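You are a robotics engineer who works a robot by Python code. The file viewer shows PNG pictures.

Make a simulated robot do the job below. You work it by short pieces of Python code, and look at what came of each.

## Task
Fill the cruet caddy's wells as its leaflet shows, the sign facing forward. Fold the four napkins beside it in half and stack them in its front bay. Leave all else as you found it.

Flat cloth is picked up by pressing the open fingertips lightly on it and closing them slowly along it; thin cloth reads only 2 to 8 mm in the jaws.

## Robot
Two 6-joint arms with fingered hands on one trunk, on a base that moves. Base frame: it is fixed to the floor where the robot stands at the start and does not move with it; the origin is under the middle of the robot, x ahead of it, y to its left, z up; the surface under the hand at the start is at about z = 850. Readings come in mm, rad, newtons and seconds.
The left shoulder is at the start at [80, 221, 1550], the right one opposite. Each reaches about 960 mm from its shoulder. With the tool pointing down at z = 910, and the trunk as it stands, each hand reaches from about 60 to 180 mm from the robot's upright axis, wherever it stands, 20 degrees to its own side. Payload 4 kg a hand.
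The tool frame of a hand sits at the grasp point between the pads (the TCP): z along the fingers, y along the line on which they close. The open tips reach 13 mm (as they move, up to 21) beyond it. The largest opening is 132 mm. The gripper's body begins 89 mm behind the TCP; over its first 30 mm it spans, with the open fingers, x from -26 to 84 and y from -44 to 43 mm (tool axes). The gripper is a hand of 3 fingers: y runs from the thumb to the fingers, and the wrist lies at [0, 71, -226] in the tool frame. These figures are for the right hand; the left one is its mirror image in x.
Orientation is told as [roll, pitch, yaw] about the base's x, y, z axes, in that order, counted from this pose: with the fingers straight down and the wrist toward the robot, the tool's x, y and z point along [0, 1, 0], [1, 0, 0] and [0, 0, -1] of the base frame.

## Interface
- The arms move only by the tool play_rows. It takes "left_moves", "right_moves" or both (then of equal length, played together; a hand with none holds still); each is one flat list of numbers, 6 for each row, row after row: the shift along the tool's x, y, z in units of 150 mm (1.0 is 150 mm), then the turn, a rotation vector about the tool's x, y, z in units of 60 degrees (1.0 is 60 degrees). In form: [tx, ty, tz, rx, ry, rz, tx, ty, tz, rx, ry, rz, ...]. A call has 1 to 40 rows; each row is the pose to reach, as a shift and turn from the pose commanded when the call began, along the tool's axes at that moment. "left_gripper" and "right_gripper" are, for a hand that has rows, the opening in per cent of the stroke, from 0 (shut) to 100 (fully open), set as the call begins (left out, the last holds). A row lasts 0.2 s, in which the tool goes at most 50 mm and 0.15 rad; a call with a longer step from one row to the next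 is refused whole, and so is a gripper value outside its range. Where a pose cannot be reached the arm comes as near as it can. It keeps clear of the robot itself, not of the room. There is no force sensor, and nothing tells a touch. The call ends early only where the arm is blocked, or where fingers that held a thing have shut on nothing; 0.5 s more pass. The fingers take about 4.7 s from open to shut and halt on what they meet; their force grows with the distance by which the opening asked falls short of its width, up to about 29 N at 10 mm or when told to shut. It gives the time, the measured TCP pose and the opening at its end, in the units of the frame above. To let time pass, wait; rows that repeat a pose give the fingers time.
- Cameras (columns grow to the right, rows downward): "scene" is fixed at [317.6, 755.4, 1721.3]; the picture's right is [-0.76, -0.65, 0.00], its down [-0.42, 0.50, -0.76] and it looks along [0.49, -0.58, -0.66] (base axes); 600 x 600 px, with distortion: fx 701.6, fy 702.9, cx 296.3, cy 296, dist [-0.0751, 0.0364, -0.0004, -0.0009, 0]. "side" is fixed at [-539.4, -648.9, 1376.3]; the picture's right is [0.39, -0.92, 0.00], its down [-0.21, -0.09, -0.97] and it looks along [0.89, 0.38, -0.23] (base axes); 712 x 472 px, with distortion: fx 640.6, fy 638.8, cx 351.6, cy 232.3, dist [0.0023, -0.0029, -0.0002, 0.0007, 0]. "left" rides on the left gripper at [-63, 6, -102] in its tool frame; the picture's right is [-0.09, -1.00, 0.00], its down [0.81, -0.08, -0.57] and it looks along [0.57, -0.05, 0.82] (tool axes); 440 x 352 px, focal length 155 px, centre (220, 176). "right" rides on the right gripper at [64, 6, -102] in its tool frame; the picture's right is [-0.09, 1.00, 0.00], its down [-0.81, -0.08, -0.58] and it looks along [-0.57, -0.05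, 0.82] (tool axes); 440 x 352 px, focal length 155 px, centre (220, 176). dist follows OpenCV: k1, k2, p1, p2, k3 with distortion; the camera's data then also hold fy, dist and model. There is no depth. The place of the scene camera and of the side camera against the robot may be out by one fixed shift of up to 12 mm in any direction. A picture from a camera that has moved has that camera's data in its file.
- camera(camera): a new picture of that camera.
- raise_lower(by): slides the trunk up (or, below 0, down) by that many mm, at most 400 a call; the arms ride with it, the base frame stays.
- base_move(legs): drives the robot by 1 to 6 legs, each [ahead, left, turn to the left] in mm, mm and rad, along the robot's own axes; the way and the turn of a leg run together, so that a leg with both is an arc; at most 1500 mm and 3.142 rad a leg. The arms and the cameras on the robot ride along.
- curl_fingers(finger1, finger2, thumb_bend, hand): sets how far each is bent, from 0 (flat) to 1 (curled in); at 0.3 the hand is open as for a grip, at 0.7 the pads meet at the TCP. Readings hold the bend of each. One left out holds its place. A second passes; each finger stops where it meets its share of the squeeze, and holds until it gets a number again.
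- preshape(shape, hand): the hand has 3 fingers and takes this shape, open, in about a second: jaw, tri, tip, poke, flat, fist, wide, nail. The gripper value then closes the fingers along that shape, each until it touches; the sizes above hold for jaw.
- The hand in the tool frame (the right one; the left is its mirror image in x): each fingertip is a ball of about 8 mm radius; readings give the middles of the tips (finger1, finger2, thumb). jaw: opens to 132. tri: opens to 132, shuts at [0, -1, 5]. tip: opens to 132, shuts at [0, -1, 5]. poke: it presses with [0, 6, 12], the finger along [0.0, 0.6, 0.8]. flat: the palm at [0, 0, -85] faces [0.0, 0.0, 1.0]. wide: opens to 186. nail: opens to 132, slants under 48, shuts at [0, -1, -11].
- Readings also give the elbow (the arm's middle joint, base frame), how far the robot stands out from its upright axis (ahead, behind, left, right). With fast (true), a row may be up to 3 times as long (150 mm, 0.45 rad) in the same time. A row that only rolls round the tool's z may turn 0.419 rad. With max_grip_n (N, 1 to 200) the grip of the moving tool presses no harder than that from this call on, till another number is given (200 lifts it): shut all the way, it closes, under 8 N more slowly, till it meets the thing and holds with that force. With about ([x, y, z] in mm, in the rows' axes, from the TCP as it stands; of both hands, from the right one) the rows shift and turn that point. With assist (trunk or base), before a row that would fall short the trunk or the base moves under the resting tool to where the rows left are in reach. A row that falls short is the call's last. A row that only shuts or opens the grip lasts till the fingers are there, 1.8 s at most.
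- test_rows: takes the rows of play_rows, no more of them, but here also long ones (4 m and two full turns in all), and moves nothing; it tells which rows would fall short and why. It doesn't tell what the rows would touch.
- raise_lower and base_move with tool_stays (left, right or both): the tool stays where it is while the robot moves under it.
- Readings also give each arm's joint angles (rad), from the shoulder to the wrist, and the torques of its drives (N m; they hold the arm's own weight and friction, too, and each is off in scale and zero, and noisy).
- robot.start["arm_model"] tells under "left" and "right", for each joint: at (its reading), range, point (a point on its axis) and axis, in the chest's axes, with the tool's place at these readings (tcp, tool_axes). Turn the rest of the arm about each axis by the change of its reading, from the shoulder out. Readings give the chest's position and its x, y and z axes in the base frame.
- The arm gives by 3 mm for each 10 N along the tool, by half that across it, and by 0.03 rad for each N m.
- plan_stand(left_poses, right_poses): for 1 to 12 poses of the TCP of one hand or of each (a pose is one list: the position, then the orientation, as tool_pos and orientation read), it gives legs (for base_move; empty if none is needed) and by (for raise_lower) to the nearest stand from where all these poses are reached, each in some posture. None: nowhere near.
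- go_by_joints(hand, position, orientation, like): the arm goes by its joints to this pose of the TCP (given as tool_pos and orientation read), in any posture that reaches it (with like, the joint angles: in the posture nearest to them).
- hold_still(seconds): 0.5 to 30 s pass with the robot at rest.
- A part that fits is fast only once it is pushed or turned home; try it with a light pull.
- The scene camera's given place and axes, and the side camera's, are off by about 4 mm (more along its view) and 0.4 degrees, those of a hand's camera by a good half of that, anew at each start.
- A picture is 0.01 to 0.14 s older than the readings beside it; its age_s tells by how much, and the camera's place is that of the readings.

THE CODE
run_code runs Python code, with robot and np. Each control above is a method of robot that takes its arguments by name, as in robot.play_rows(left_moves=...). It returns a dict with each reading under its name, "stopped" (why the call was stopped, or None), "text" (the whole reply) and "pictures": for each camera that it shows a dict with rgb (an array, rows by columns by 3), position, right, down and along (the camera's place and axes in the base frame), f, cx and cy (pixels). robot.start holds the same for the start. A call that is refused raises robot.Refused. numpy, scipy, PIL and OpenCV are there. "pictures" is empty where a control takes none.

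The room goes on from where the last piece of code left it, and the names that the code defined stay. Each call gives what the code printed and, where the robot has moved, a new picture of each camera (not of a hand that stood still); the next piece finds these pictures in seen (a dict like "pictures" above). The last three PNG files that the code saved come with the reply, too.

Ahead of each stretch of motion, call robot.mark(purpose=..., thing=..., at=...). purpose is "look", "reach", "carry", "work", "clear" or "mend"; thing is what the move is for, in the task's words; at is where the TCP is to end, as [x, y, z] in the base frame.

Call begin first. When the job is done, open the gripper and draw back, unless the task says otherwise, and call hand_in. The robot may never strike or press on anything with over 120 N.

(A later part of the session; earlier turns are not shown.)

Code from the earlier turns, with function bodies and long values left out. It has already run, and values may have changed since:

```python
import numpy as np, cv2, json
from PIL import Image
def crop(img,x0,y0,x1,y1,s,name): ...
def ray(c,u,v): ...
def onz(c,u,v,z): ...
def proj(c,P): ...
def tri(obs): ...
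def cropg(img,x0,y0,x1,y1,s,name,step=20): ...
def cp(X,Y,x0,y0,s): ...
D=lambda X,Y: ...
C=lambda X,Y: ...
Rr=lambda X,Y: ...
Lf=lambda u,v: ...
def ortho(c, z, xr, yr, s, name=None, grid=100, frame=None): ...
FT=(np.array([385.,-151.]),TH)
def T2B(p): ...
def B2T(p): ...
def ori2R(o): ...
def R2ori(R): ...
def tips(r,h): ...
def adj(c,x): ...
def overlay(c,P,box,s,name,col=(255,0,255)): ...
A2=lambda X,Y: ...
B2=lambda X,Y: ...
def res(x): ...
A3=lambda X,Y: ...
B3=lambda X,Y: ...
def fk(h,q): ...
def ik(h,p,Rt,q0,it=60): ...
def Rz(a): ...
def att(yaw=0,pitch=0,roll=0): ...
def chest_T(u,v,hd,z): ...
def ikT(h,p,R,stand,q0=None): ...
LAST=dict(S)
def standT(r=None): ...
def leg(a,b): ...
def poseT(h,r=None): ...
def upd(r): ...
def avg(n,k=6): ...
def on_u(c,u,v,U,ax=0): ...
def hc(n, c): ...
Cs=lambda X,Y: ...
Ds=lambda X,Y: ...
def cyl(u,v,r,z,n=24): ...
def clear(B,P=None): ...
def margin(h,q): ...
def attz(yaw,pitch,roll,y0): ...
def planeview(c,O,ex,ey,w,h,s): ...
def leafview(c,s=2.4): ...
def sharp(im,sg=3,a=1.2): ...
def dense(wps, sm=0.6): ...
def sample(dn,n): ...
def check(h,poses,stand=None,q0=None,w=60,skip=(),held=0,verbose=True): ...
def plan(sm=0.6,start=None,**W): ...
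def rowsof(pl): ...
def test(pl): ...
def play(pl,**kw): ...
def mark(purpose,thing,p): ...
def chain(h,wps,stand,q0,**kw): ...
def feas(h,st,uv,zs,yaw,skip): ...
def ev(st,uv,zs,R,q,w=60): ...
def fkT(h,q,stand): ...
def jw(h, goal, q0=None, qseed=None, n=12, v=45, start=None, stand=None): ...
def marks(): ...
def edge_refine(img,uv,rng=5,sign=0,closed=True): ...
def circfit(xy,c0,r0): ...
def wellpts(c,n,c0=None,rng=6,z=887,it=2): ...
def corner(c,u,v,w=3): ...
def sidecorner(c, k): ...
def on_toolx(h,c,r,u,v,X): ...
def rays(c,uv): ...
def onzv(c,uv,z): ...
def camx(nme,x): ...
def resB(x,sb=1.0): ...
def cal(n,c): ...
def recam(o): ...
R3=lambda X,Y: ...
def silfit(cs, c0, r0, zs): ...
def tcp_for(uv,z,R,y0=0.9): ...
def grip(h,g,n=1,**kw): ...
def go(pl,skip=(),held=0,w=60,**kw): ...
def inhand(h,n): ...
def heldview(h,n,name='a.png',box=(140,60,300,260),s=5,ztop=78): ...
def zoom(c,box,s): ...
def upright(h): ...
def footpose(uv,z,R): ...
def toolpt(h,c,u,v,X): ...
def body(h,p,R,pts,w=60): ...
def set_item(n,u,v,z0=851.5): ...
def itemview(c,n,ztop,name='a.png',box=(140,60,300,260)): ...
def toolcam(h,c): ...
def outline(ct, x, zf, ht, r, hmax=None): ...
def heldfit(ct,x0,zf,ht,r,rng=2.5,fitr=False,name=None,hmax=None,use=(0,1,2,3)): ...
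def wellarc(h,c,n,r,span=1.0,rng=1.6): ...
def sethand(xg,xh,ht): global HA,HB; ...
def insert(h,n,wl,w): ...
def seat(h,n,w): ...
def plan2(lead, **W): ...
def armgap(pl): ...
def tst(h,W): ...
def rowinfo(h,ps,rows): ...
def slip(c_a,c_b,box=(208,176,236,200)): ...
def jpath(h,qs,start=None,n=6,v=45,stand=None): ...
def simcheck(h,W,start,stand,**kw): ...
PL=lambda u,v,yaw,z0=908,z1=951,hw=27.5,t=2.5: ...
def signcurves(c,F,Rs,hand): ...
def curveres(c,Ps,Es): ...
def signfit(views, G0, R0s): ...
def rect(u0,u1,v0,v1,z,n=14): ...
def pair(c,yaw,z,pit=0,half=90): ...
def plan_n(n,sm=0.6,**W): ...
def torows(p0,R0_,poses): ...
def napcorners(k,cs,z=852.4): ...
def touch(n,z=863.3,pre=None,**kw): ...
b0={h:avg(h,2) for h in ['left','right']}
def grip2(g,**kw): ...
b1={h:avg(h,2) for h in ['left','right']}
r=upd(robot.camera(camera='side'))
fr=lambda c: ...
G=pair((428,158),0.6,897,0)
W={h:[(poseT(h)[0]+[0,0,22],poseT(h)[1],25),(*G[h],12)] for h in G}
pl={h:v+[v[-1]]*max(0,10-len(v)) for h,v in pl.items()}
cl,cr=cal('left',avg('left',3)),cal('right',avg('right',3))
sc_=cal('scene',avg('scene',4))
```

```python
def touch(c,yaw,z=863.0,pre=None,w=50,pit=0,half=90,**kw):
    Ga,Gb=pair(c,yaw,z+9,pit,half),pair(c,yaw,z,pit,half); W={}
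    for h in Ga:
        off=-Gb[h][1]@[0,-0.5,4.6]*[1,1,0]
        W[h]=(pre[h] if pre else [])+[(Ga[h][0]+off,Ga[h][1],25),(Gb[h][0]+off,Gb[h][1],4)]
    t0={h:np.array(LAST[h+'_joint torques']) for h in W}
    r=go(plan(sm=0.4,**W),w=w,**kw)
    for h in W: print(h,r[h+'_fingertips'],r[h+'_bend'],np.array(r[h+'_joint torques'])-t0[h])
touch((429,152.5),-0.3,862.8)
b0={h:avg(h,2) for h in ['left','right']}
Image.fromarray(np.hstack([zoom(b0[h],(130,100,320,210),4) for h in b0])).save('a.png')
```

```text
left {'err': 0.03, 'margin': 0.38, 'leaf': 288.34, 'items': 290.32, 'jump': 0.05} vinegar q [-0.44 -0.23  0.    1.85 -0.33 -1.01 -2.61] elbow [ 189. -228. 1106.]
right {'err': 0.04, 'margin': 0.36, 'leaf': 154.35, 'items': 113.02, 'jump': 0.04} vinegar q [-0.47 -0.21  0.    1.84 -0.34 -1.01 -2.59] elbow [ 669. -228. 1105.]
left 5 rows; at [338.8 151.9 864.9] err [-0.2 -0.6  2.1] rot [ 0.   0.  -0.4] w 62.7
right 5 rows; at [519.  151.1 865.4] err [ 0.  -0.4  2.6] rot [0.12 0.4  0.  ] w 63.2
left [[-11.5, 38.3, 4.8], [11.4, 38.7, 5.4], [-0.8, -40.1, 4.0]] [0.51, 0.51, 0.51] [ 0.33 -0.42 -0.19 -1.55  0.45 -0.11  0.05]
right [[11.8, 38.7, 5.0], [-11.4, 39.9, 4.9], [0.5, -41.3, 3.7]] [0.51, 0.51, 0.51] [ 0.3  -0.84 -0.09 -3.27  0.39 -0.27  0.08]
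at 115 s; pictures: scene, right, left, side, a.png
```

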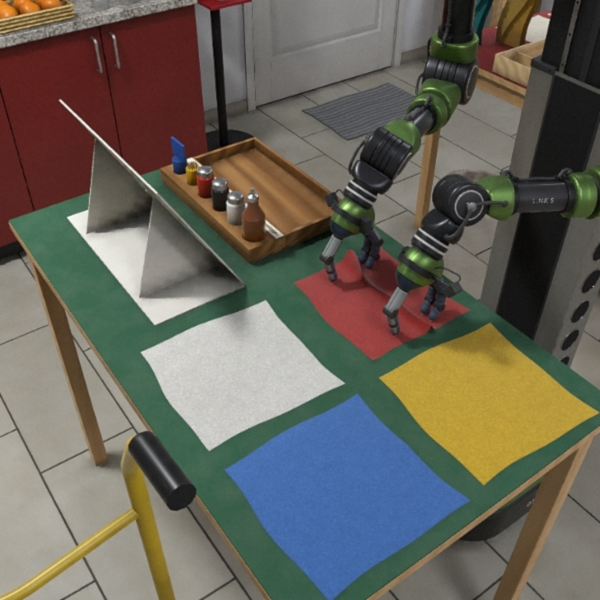

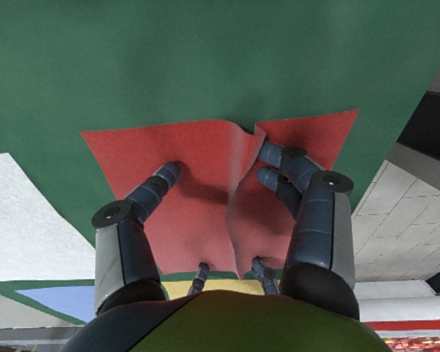

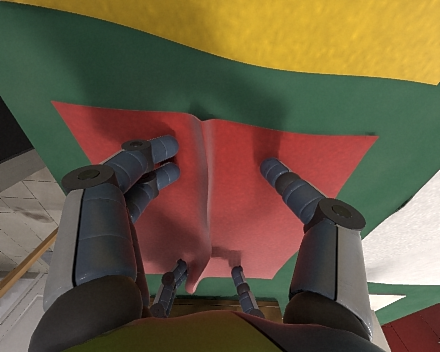

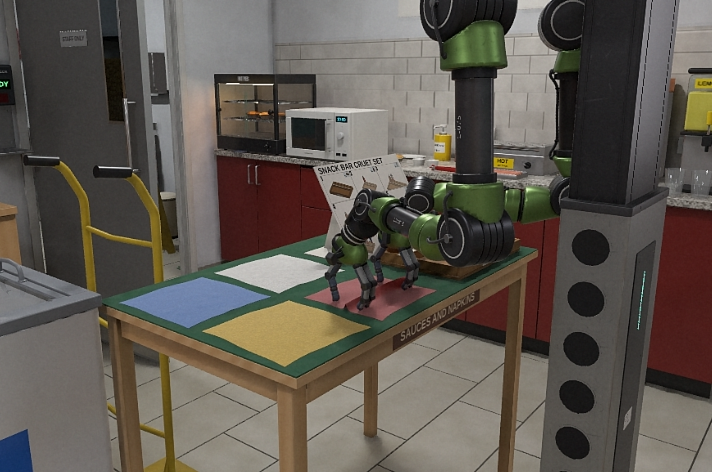

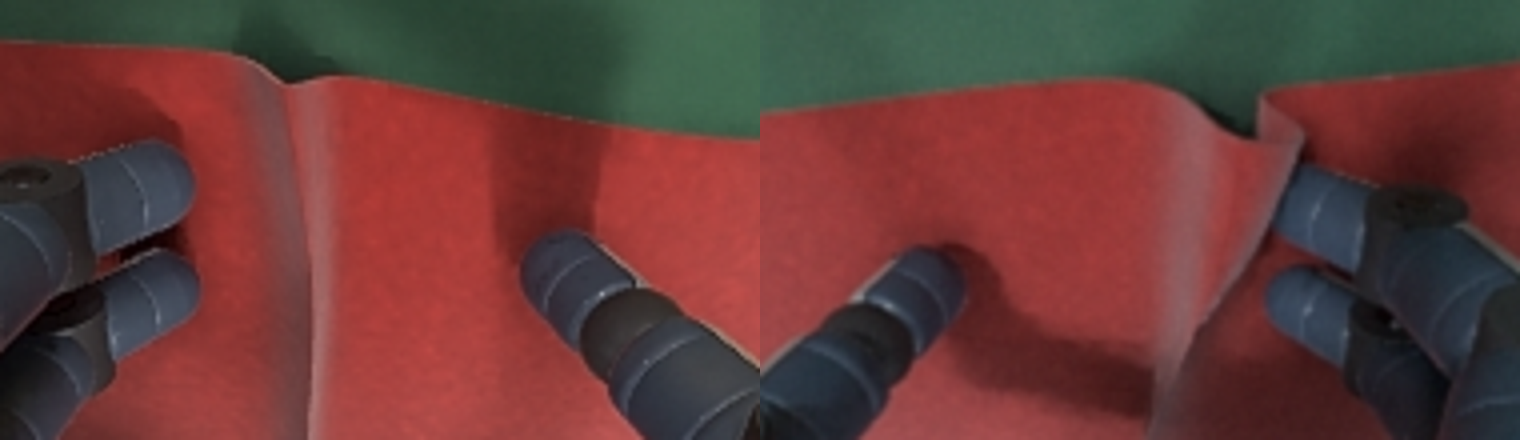

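```python
mark('work','red napkin: fold in half',poseT('left')[0])
r=grip2(0,max_grip_n=20); print(r['clock'])
def status():
    r=upd(robot.camera(camera='side'))
    print({k:v for k,v in r.items() if 'width' in k or k=='clock'})
b1={h:avg(h,1) for h in ['left','right']}
Image.fromarray(np.hstack([zoom(b1[h],(130,100,320,230),4) for h in b1])).save('a.png')
Image.fromarray(zoom(avg('side',3),(285,255,445,330),8)).save('b.png')
```

```text
left width 11.4 [[-11.1, 15.4, 2.4], [12.2, 19.4, 4.8], [0.8, 0.9, -1.0]] [0.66, 0.64, 0.76] [338.7 151.8 864.5]
right width 10.5 [[11.5, 21.4, 3.3], [-11.7, 22.1, 3.1], [0.2, 9.9, -3.0]] [0.62, 0.62, 0.72] [518.7 150.8 863.8]
118.9
at 119 s; pictures: scene, right, left, side, a.png, b.png
```

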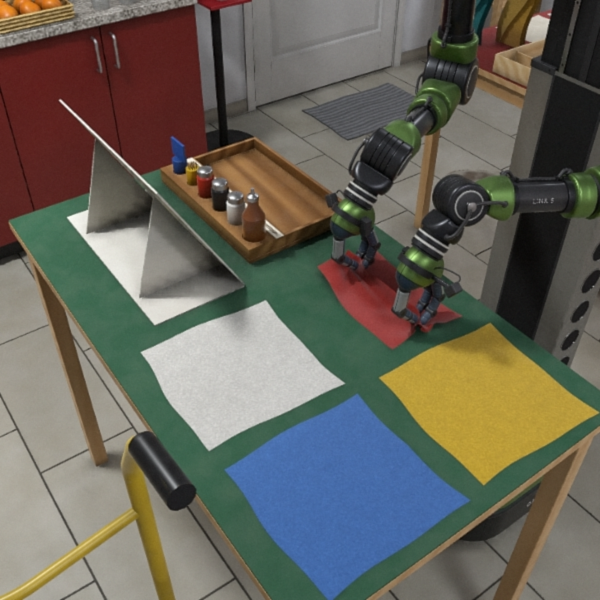

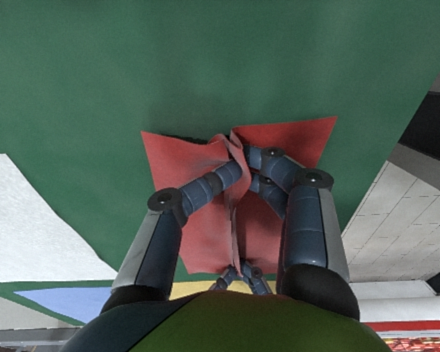

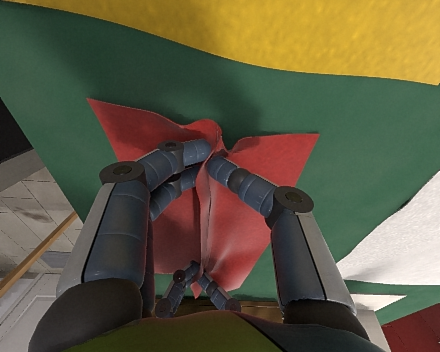

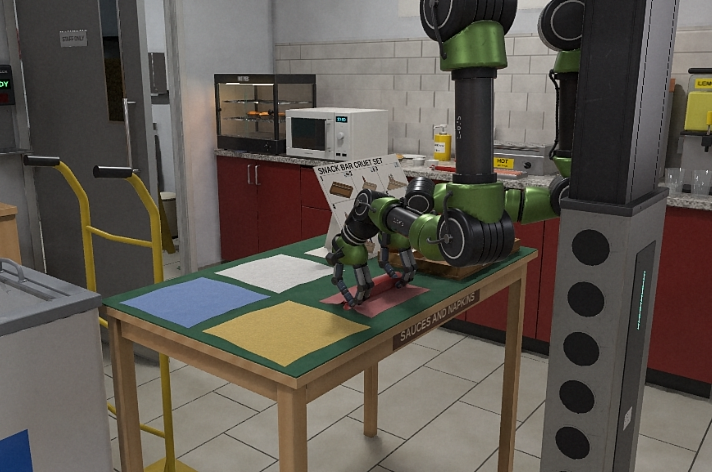

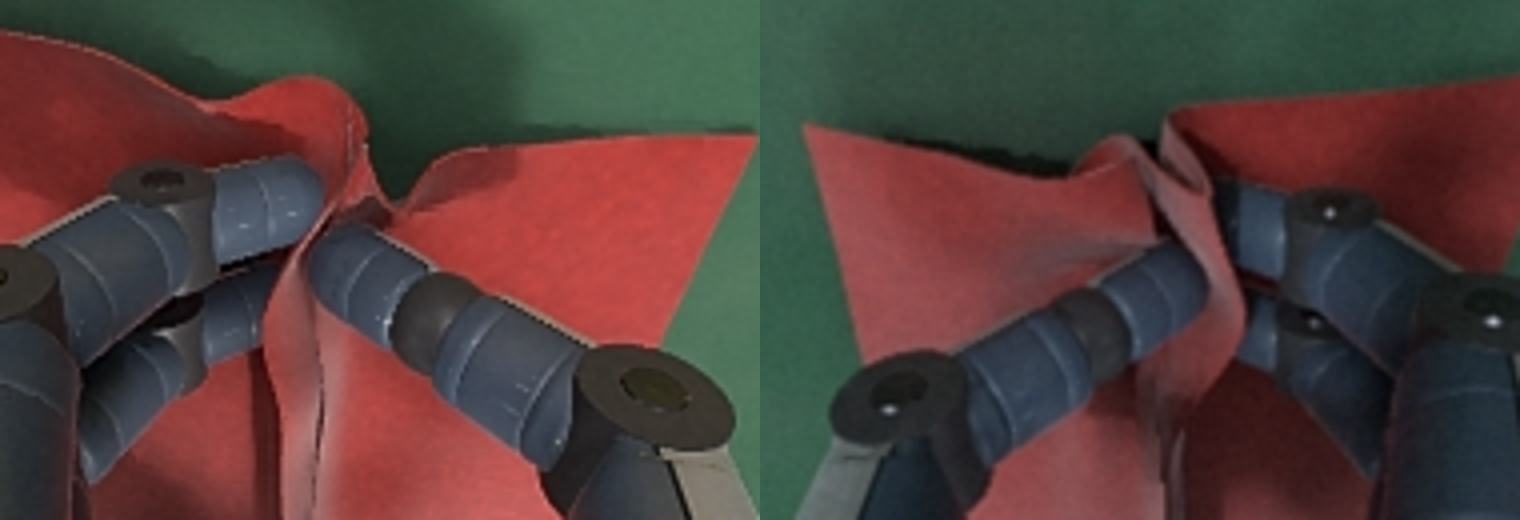

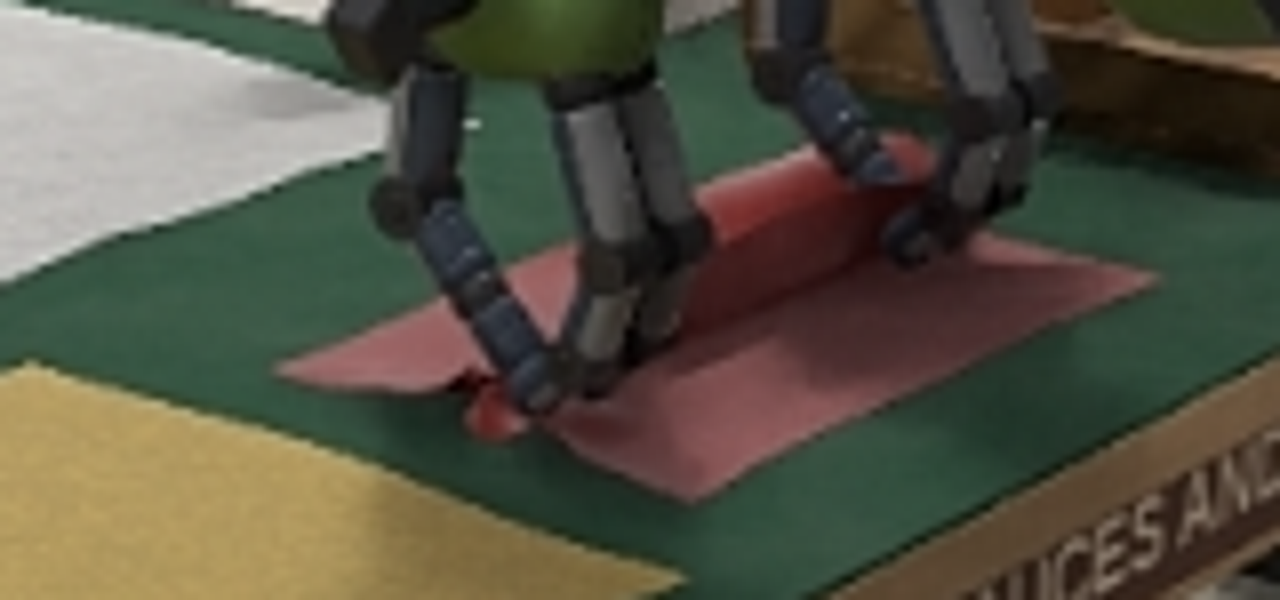

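```python
W={h:[(poseT(h)[0]+[0,0,30],poseT(h)[1],10),(poseT(h)[0]+[0,0,155],poseT(h)[1],22)] for h in ['left','right']}
r=go(plan(sm=0.5,**W),w=10)
for h in W: print(h,r[h+'_fingertips'],r[h+'_bend'])
def shots(name='a.png'):
    a=zoom(avg('side',3),(300,170,460,330),4); b=zoom(avg('scene',3),(290,190,470,350),4)
    Image.fromarray(np.hstack([a,b])).save(name)
shots()
Image.fromarray(np.hstack([zoom(avg(h,2),(120,60,340,300),3) for h in W])).save('b.png')
```

```text
left {'err': 0.04, 'margin': 0.24, 'leaf': 292.81, 'items': 291.62, 'jump': 0.06} vinegar q [-0.44 -0.15  0.    2.25 -0.28 -1.46 -2.77] elbow [ 201. -202. 1103.]
right {'err': 0.03, 'margin': 0.26, 'leaf': 162.45, 'items': 114.02, 'jump': 0.06} vinegar q [-0.46 -0.14  0.    2.24 -0.28 -1.46 -2.75] elbow [ 657. -203. 1103.]
left 11 rows; at [ 338.6  151.8 1018. ] err [-0.1  0.1 -1.5] rot [ 0. -0.  0.] w 9.2
right 11 rows; at [ 517.7  151.3 1017.8] err [-0.9  0.5 -1. ] rot [ 0.06 -0.   -0.  ] w 9.0
left [[-11.9, 15.8, 4.7], [12.1, 18.6, 3.4], [0.4, 1.8, 0.6]] [0.65, 0.64, 0.74]
right [[12.0, 19.8, 3.0], [-12.5, 21.7, 4.0], [-0.3, 10.0, -1.4]] [0.63, 0.63, 0.71]
at 123 s; pictures: scene, right, left, side, a.png, b.png
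```

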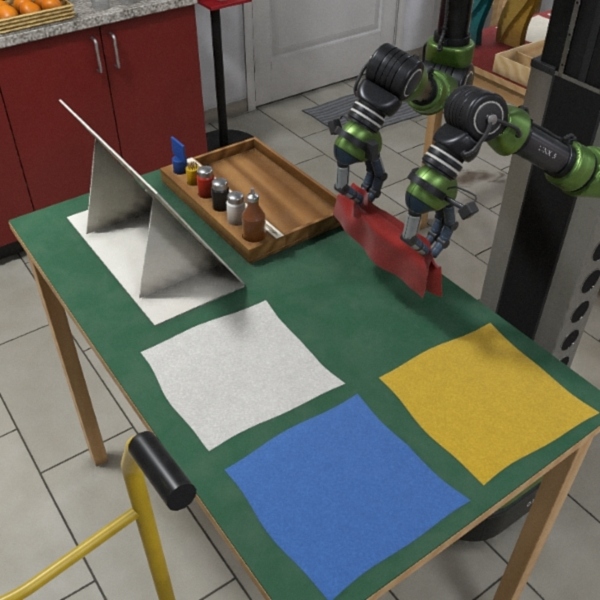

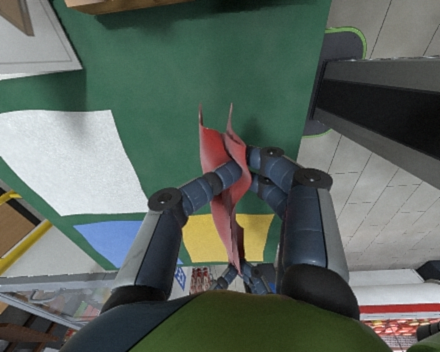

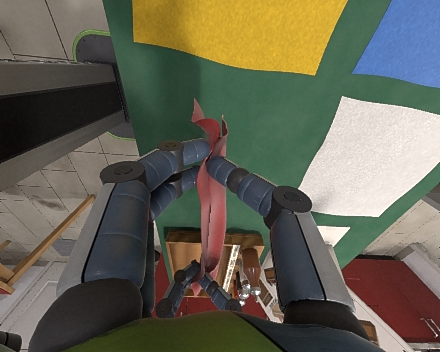

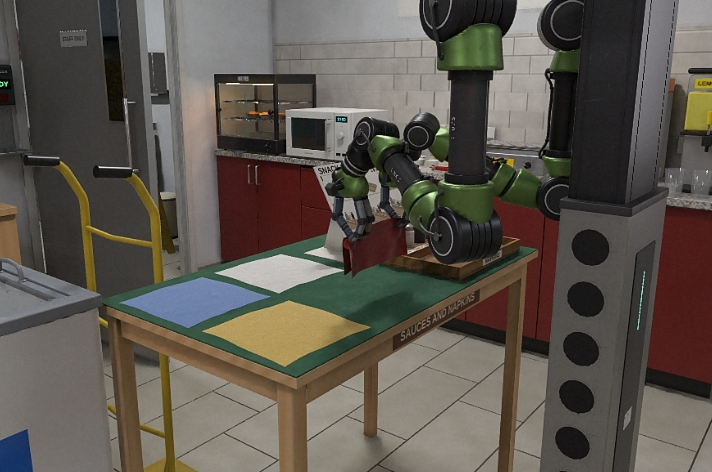

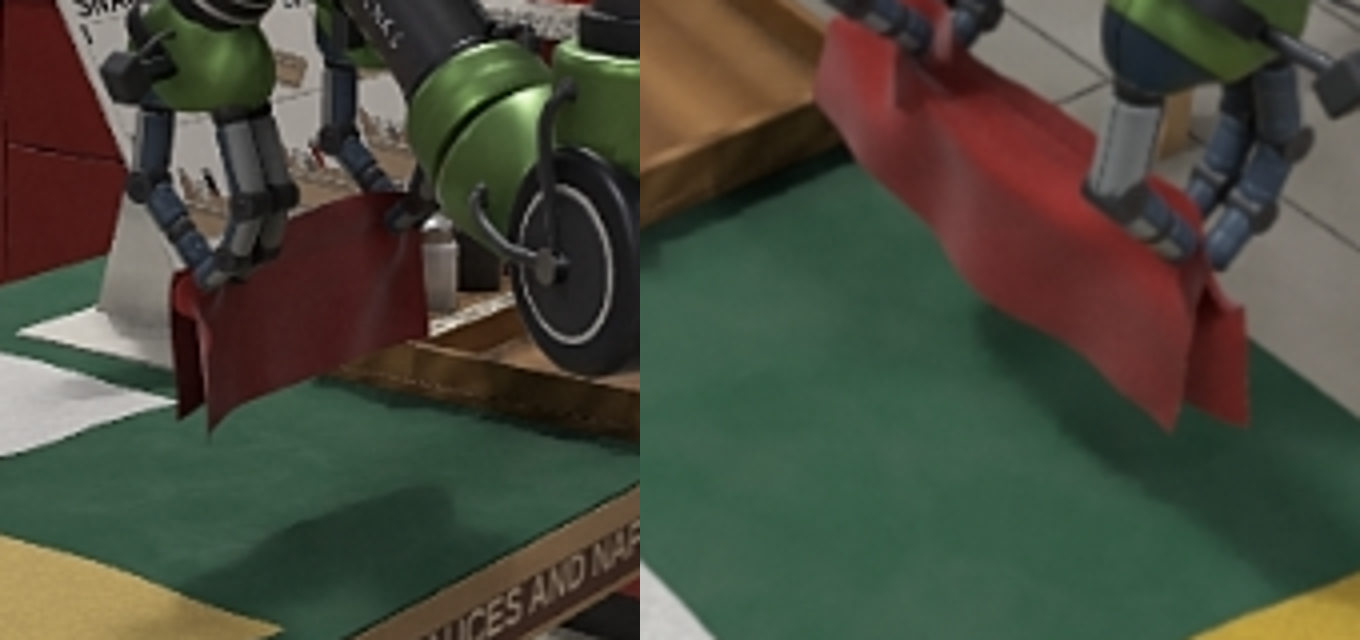

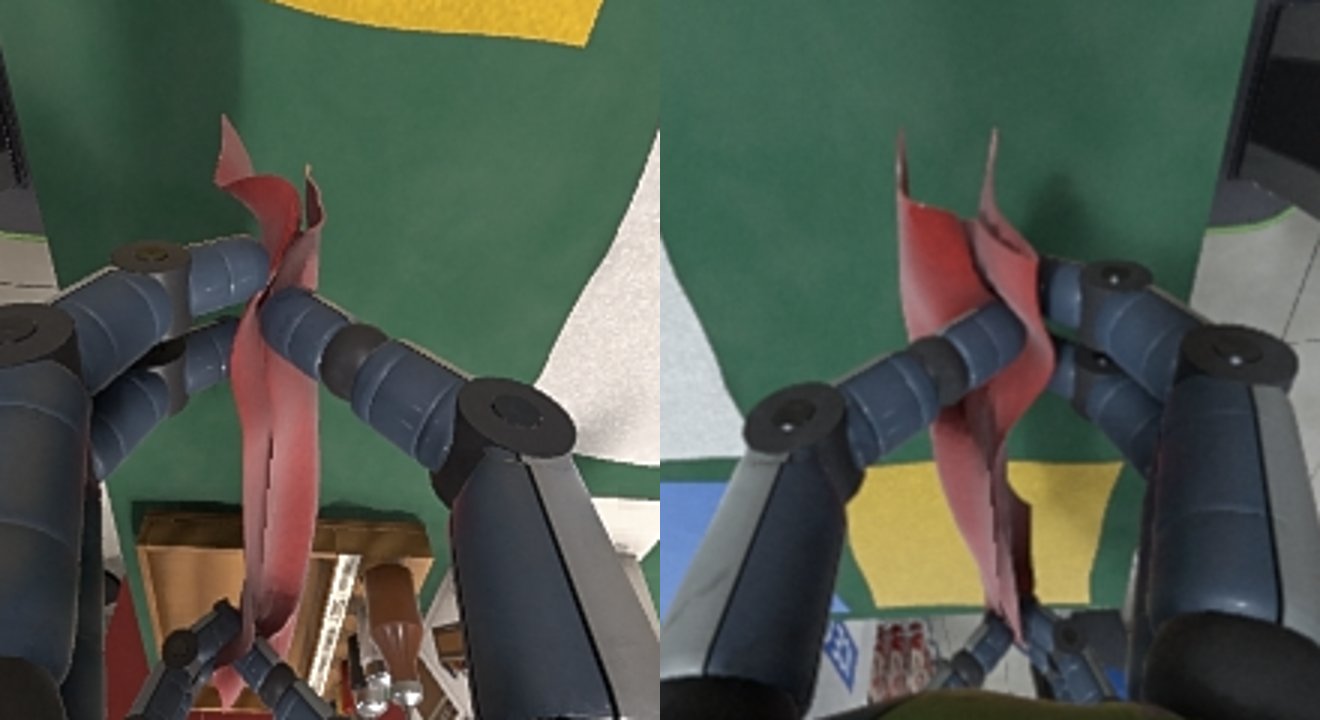

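```python
sdh=cal('side',avg('side',4)); sch=cal('scene',avg('scene',4)); cl,cr=cal('left',avg('left',4)),cal('right',avg('right',4))
Sd=lambda X,Y:(sdh,)+cp(X,Y,300,170,4); Sc=lambda X,Y:(sch,)+cp(X-640,Y,290,190,4); L_=lambda X,Y:(cl,)+cp(X,Y,120,60,3); R_=lambda X,Y:(cr,)+cp(X-660,Y,120,60,3)
for k,o in {'near L':[Sd(209,440),Sc(1248,428),L_(223,114)],'far L':[Sd(178,421),Sc(1171,433),L_(308,165)],'near R':[Sd(428,335),R_(995,128)],'far R':[Sc(815,97),R_(902,130)]}.items():
    P,e=tri(o); print(k,B2T(P).round(),e)
for v in (143,138):
    print([on_u(*Sd(X,Y),v,1).round() for X,Y in [(177,272),(300,213),(350,197),(390,192),(300,398),(350,372)]])
Image.fromarray(np.hstack([zoom(cl,(180,90,250,300),5),zoom(cr,(185,90,265,300),5)])).save('a.png')
Image.fromarray(zoom(sdh,(335,205,415,285),12)).save('b.png'); Image.fromarray(zoom(sch,(325,180,455,305),8)).save('c.png')
```

```text
near L [307. 120. 926.] [1.3, 1.8, 0.8]
far L [322. 153. 928.] [0.4, 0.8, 0.6]
near R [553. 134. 931.] [0.3, 0.3]
far R [562. 163. 970.] [1.0, 1.0]
[array([ 309.,  143., 1020.]), array([ 425.,  143., 1032.]), array([ 476.,  143., 1033.]), array([ 520.,  143., 1028.]), array([427., 143., 918.]), array([479., 143., 922.])]
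[array([ 302.,  138., 1022.]), array([ 418.,  138., 1034.]), array([ 469.,  138., 1035.]), array([ 512.,  138., 1030.]), array([420., 138., 921.]), array([472., 138., 925.])]
at 123 s; pictures: a.png, b.png, c.png
```

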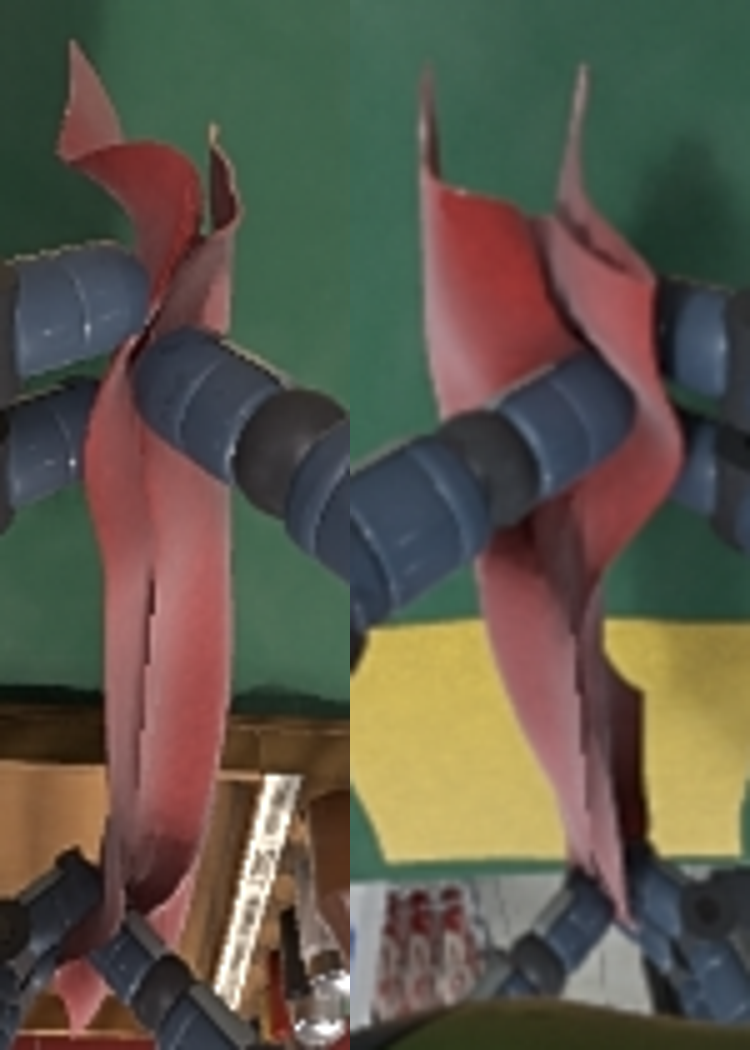

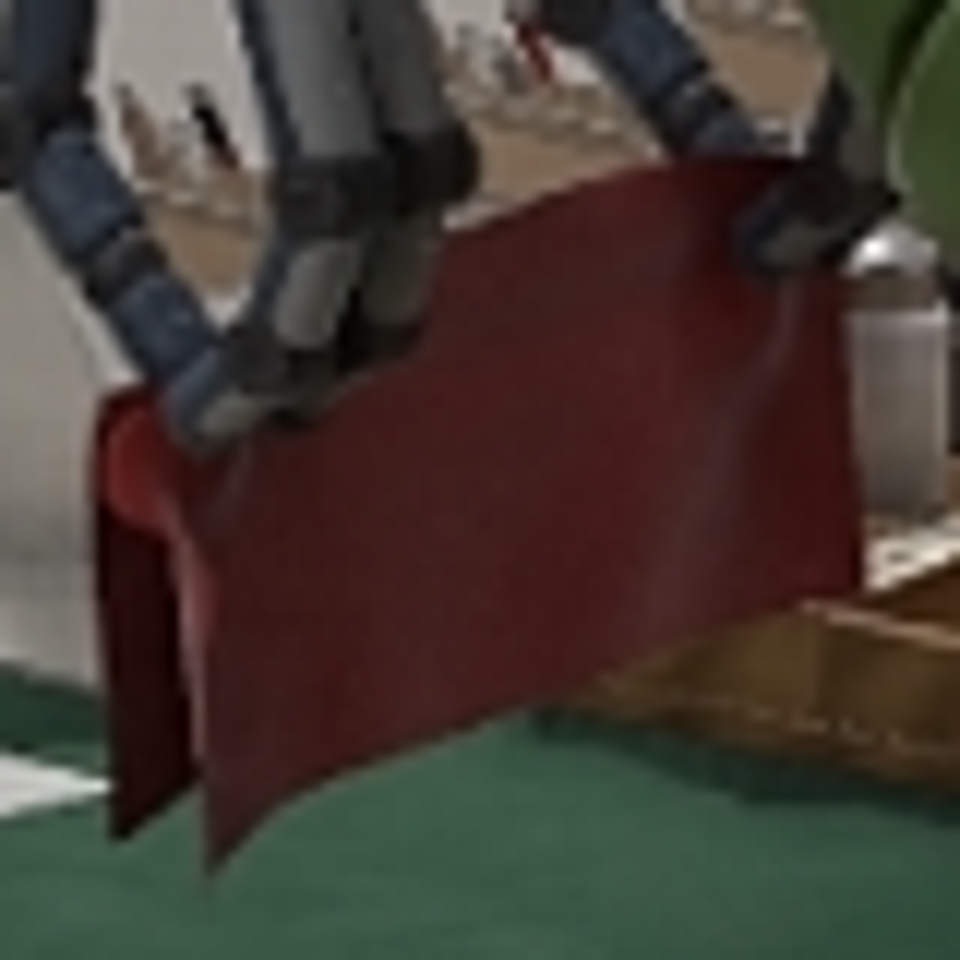

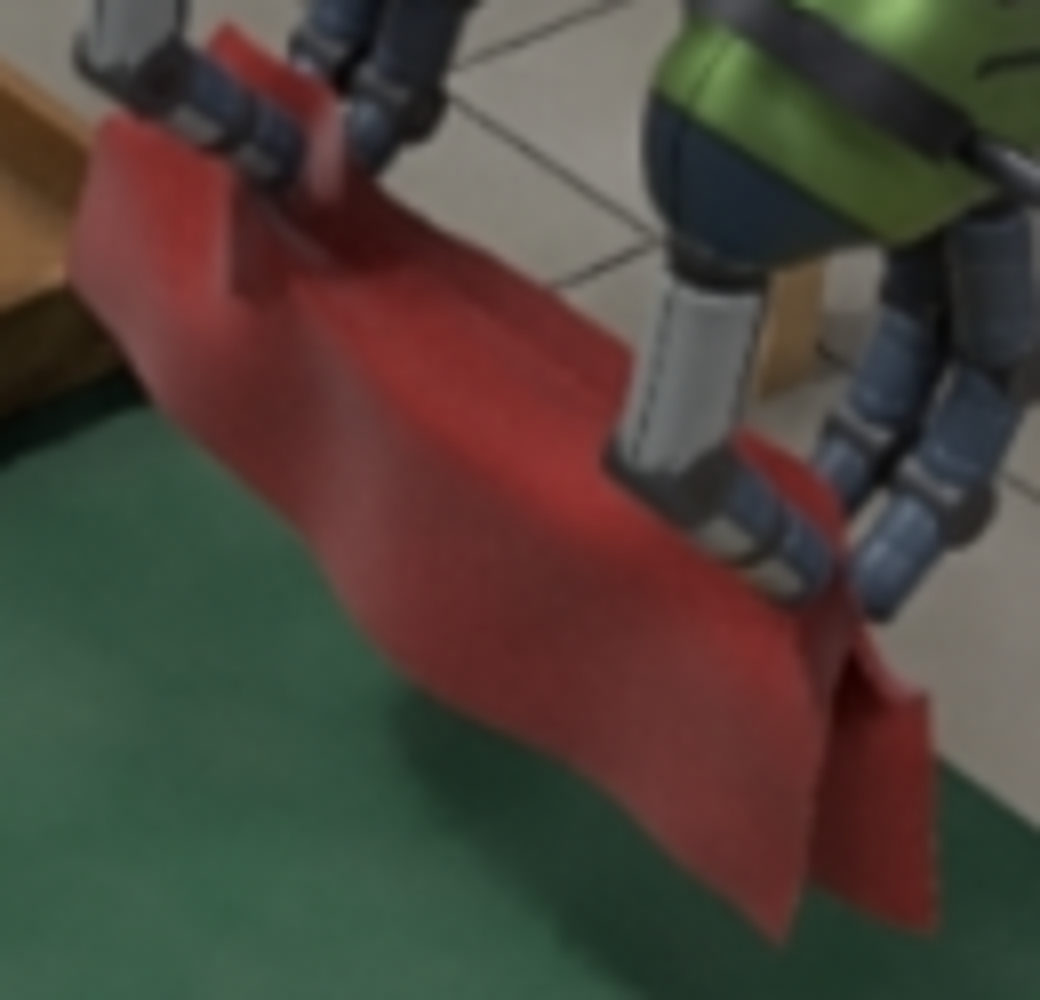

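```python
mark('carry','red napkin to the front bay',(753,175,885))
s=standT(); r=upd(robot.base_move(legs=[leg(s[:3],(843+(s[0]-428),s[1]-70,89.6))])); print(standT(),poseT('left')[0],poseT('right')[0],r['left_width'],r['right_width'])
def shots(name='a.png'):
    a=zoom(avg('side',3),(370,160,530,300),4); b=zoom(avg('scene',3),(170,115,370,255),4)
    Image.fromarray(np.hstack([a,b])).save(name)
def hands(name='b.png',box=(90,50,350,290),s=3):
    cs=[cal(h,avg(h,2)) for h in ['left','right']]; Image.fromarray(np.hstack([zoom(c,box,s) for c in cs])).save(name); return cs
shots(); cl,cr=hands()
```

```text
(np.float64(843.3725400122784), np.float64(-341.6508872419881), np.float64(89.32287960311169), 1479.5) [ 751.04   81.68 1018.1 ] [ 930.33   81.81 1018.  ] 9.2 9.0
at 126 s; pictures: scene, right, left, side, a.png, b.png
```

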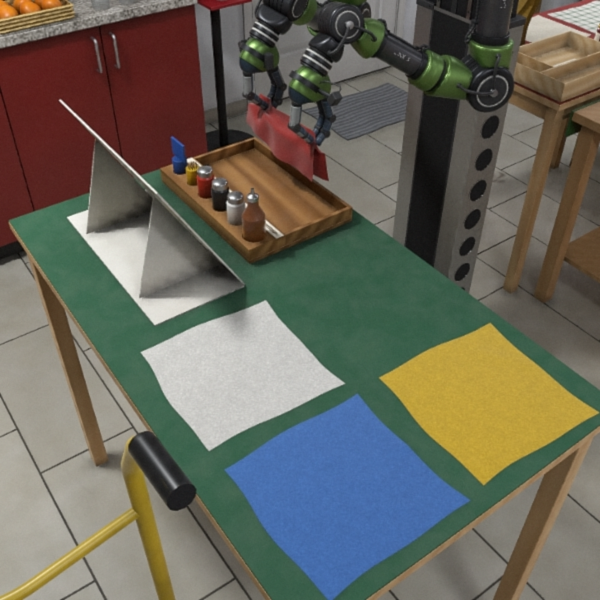

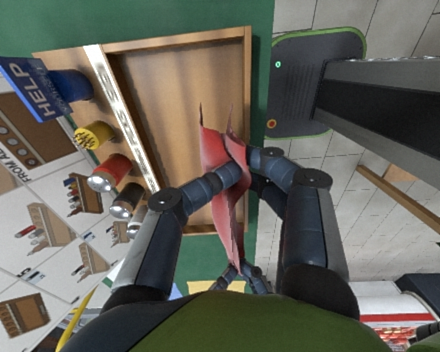

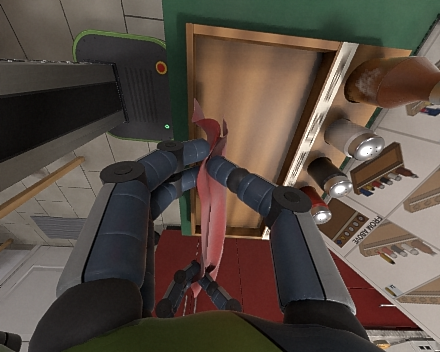

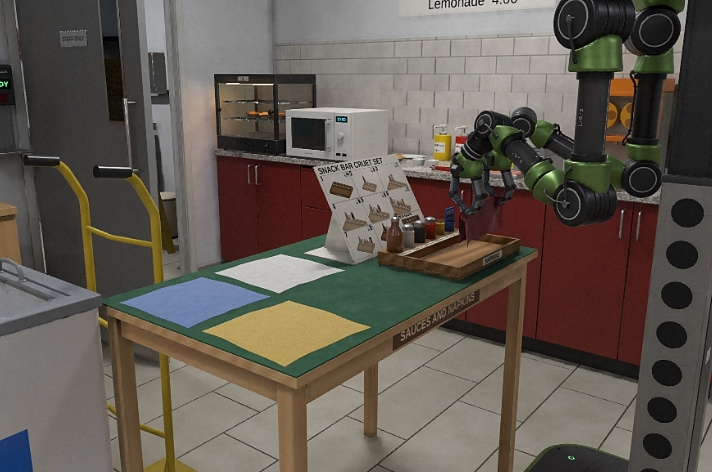

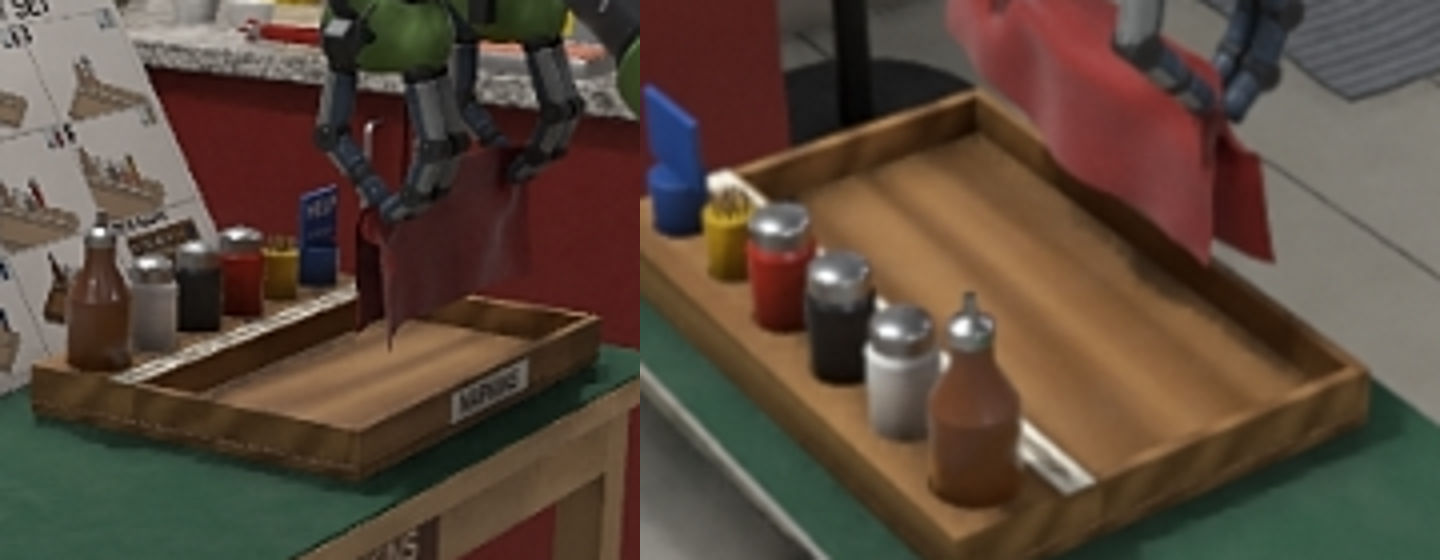

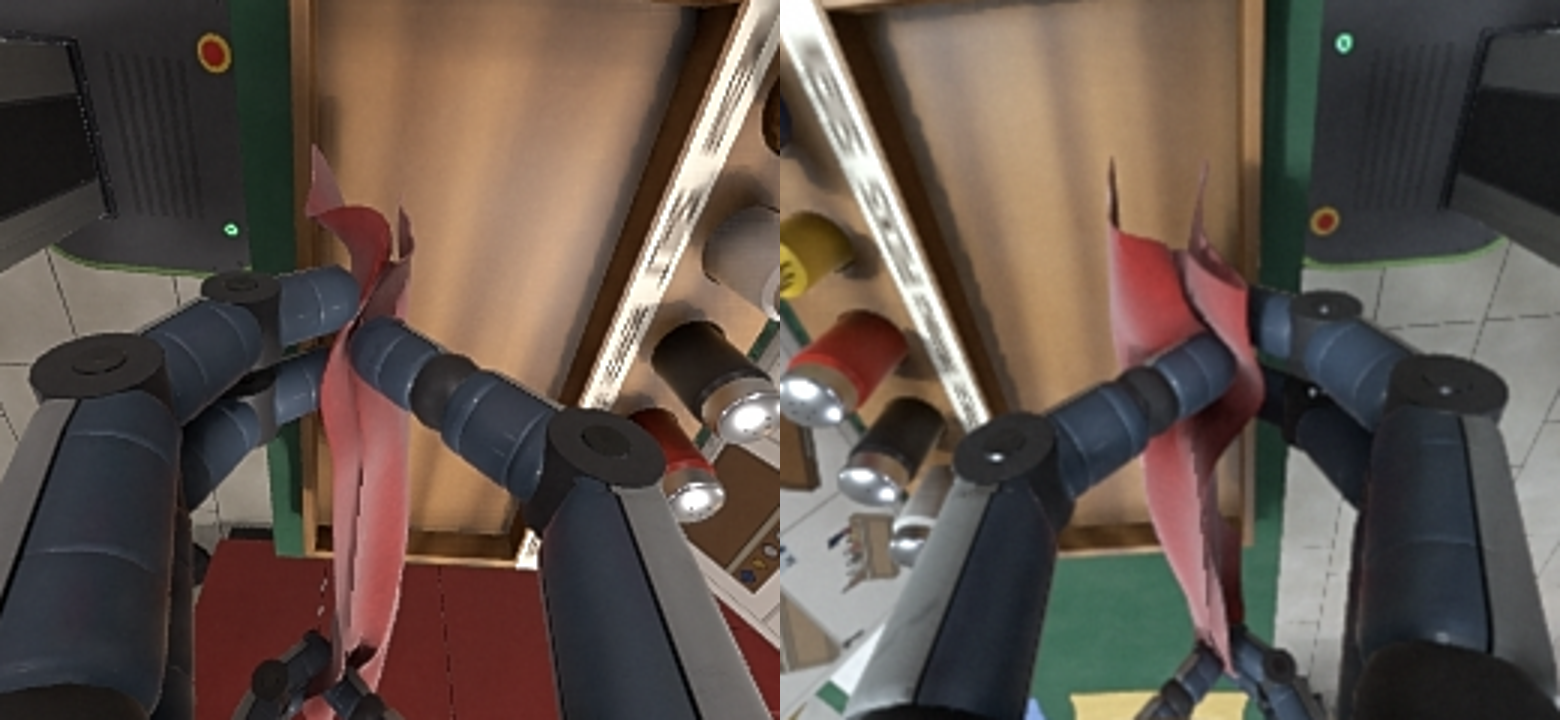

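```python
def pinchpt(h):
    t=np.array(LAST[h+'_fingertips']); return (t[:2].mean(0)+t[2])/2*[0,1,1]
PIN={h:pinchpt(h) for h in ['left','right']}; print(PIN)
SEP=np.linalg.norm((poseT('right')[0]+poseT('right')[1]@PIN['right'])-(poseT('left')[0]+poseT('left')[1]@PIN['left'])); print(SEP)
def laypts(pts,uc=843):
    W={'left':[],'right':[]}
    for pv,pz,pit,skew,sp in pts:
        R=att(180,pit); du=np.sqrt((SEP/2)**2-skew**2)
        for h,s in (('left',-1),('right',1)): W[h].append((np.array([uc+s*du,pv+s*skew,pz])-R@PIN[h],R,sp))
    return W
def planS(W,sm=0.5):
    dn={h:dense([(*poseT(h),0)]+[(np.array(w[0],float),w[1],w[2]) for w in ws],sm) for h,ws in W.items()}
    n=int(np.ceil(max(d[0][-1] for d in dn.values()))); return {h:sample(d,n) for h,d in dn.items()}
W=laypts([(73,975,0,-7,20),(54,959,0,-8,14),(58,948,0,-7,12),(82,932,-6,-4,14)])
go(planS(W),w=10); shots(); cl,cr=hands()
```

```text
{'left': array([0.  , 9.5 , 2.32]), 'right': array([-0.  , 15.38,  1.05])}
179.40770446624754
left {'err': 0.0, 'margin': 0.24, 'leaf': 214.28, 'items': 93.09, 'jump': 0.05} salt q [-0.39 -0.12  0.    1.98 -0.23 -1.31 -2.74] elbow [ 621. -262. 1103.]
right {'err': 0.0, 'margin': 0.26, 'leaf': 215.3, 'items': 99.09, 'jump': 0.06} picks q [-0.42 -0.11  0.    1.96 -0.23 -1.31 -2.74] elbow [1067. -264. 1103.]
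left 9 rows; at [752.8  95.7 933.5] err [-0.6 -0.   0.2] rot [0.1 0.  0.1] w 9.2
right 9 rows; at [931.6  92.7 931.6] err [-1.  -0.7  0.2] rot [ 0.1  -0.11 -0.  ] w 9.0
at 128 s; pictures: scene, right, left, side, a.png, b.png
```

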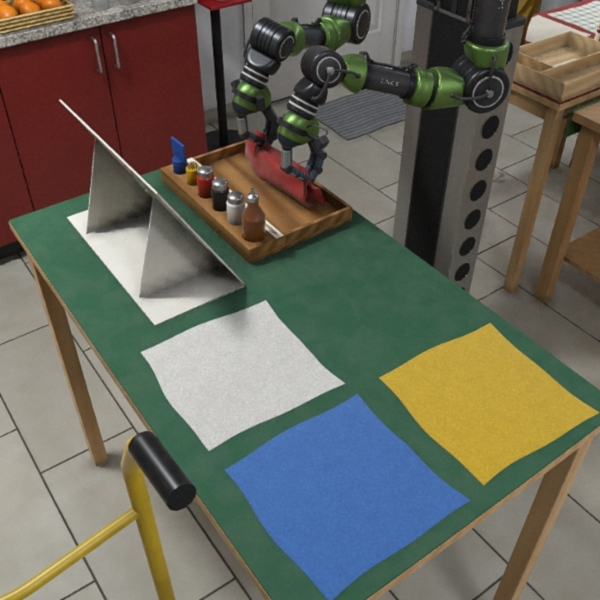

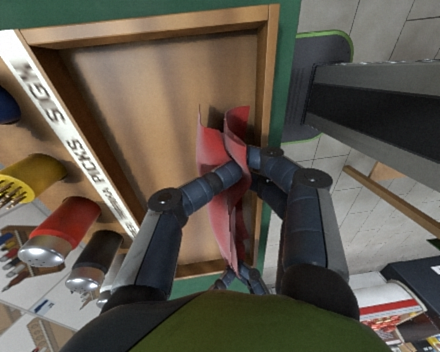

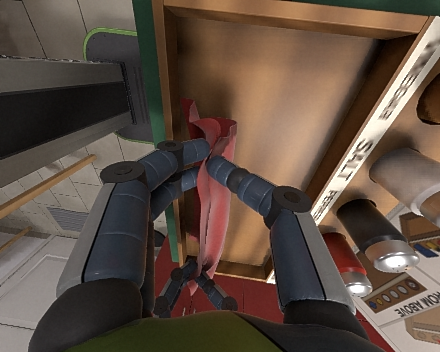

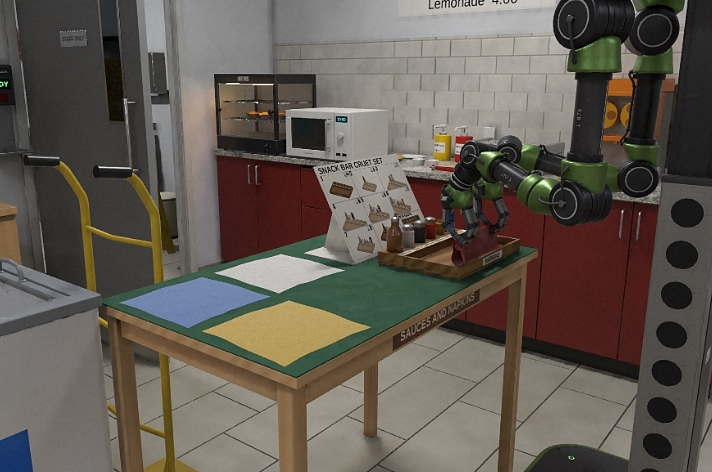

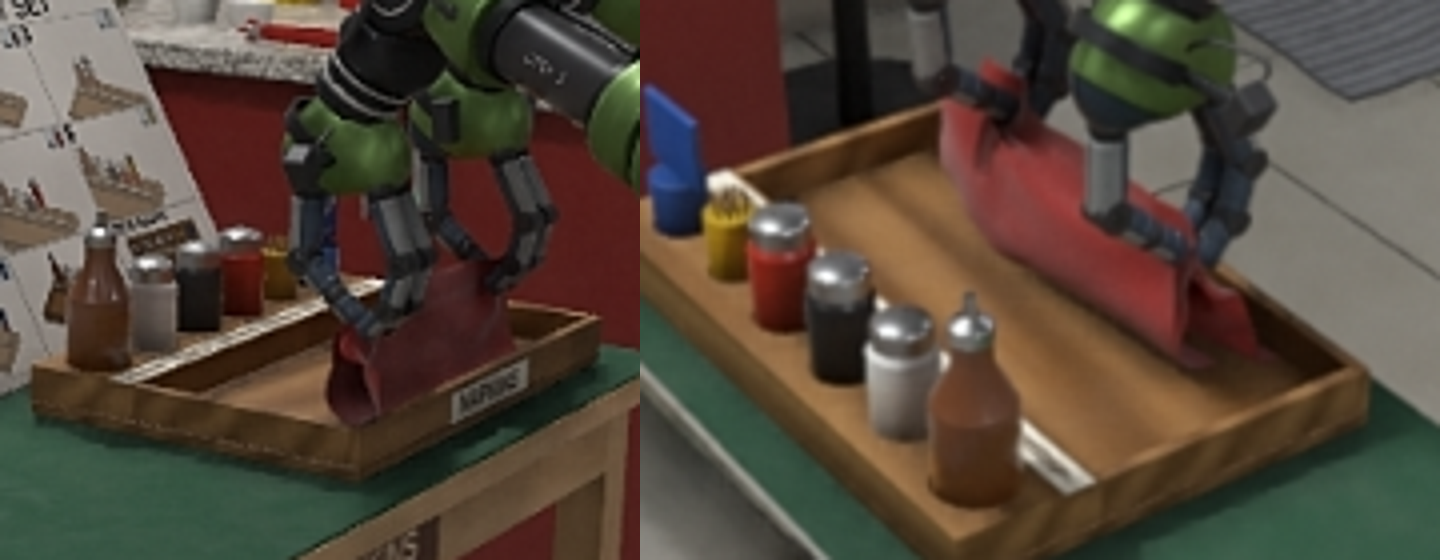

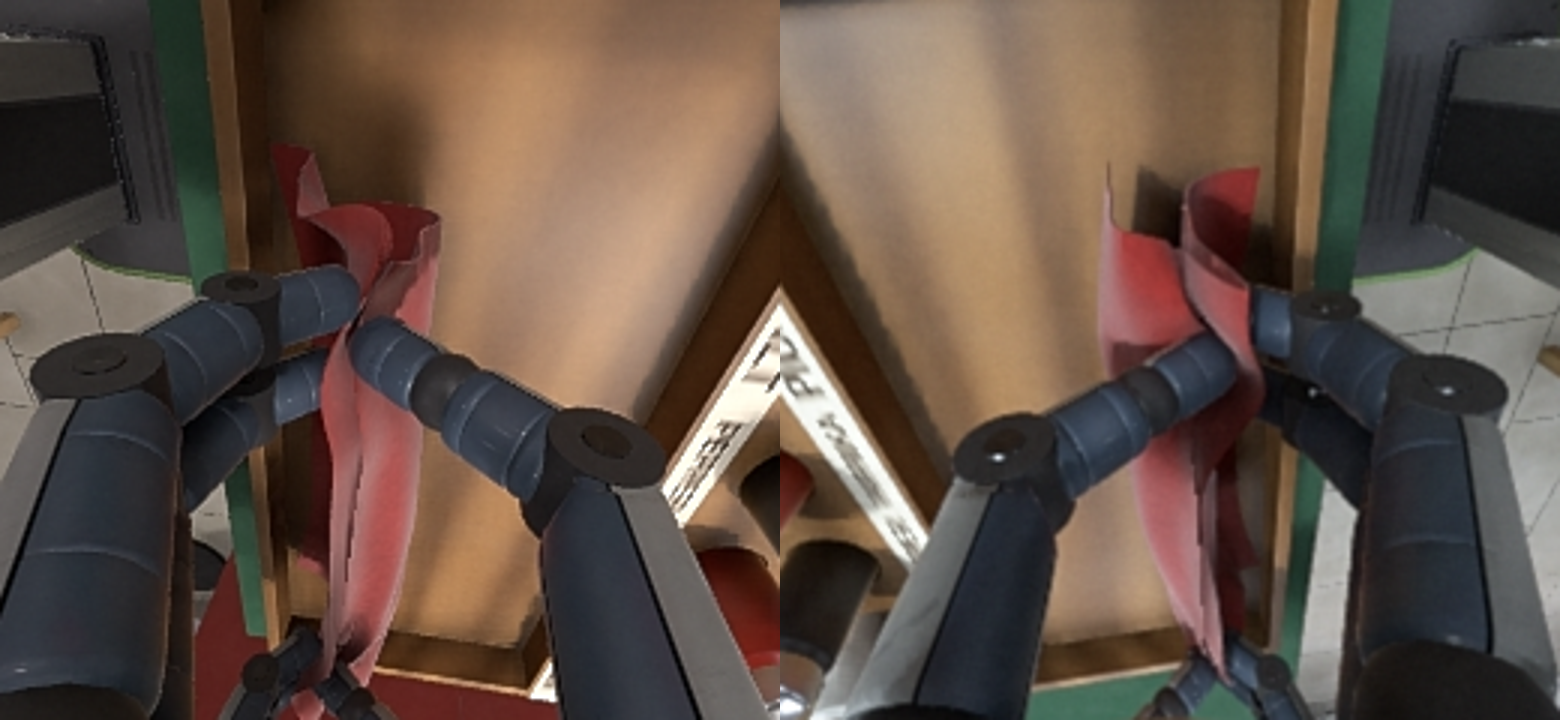

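```python
import inspect
print(standT(), poseT('left')[0], poseT('right')[0])
shots(); cams=hands()
```

```text
(np.float64(843.39737518955), np.float64(-341.74775423311456), np.float64(89.32287960311169), 1479.5) [752.83  95.66 933.5 ] [931.57  92.66 931.6 ]
at 128 s; pictures: a.png, b.png
```

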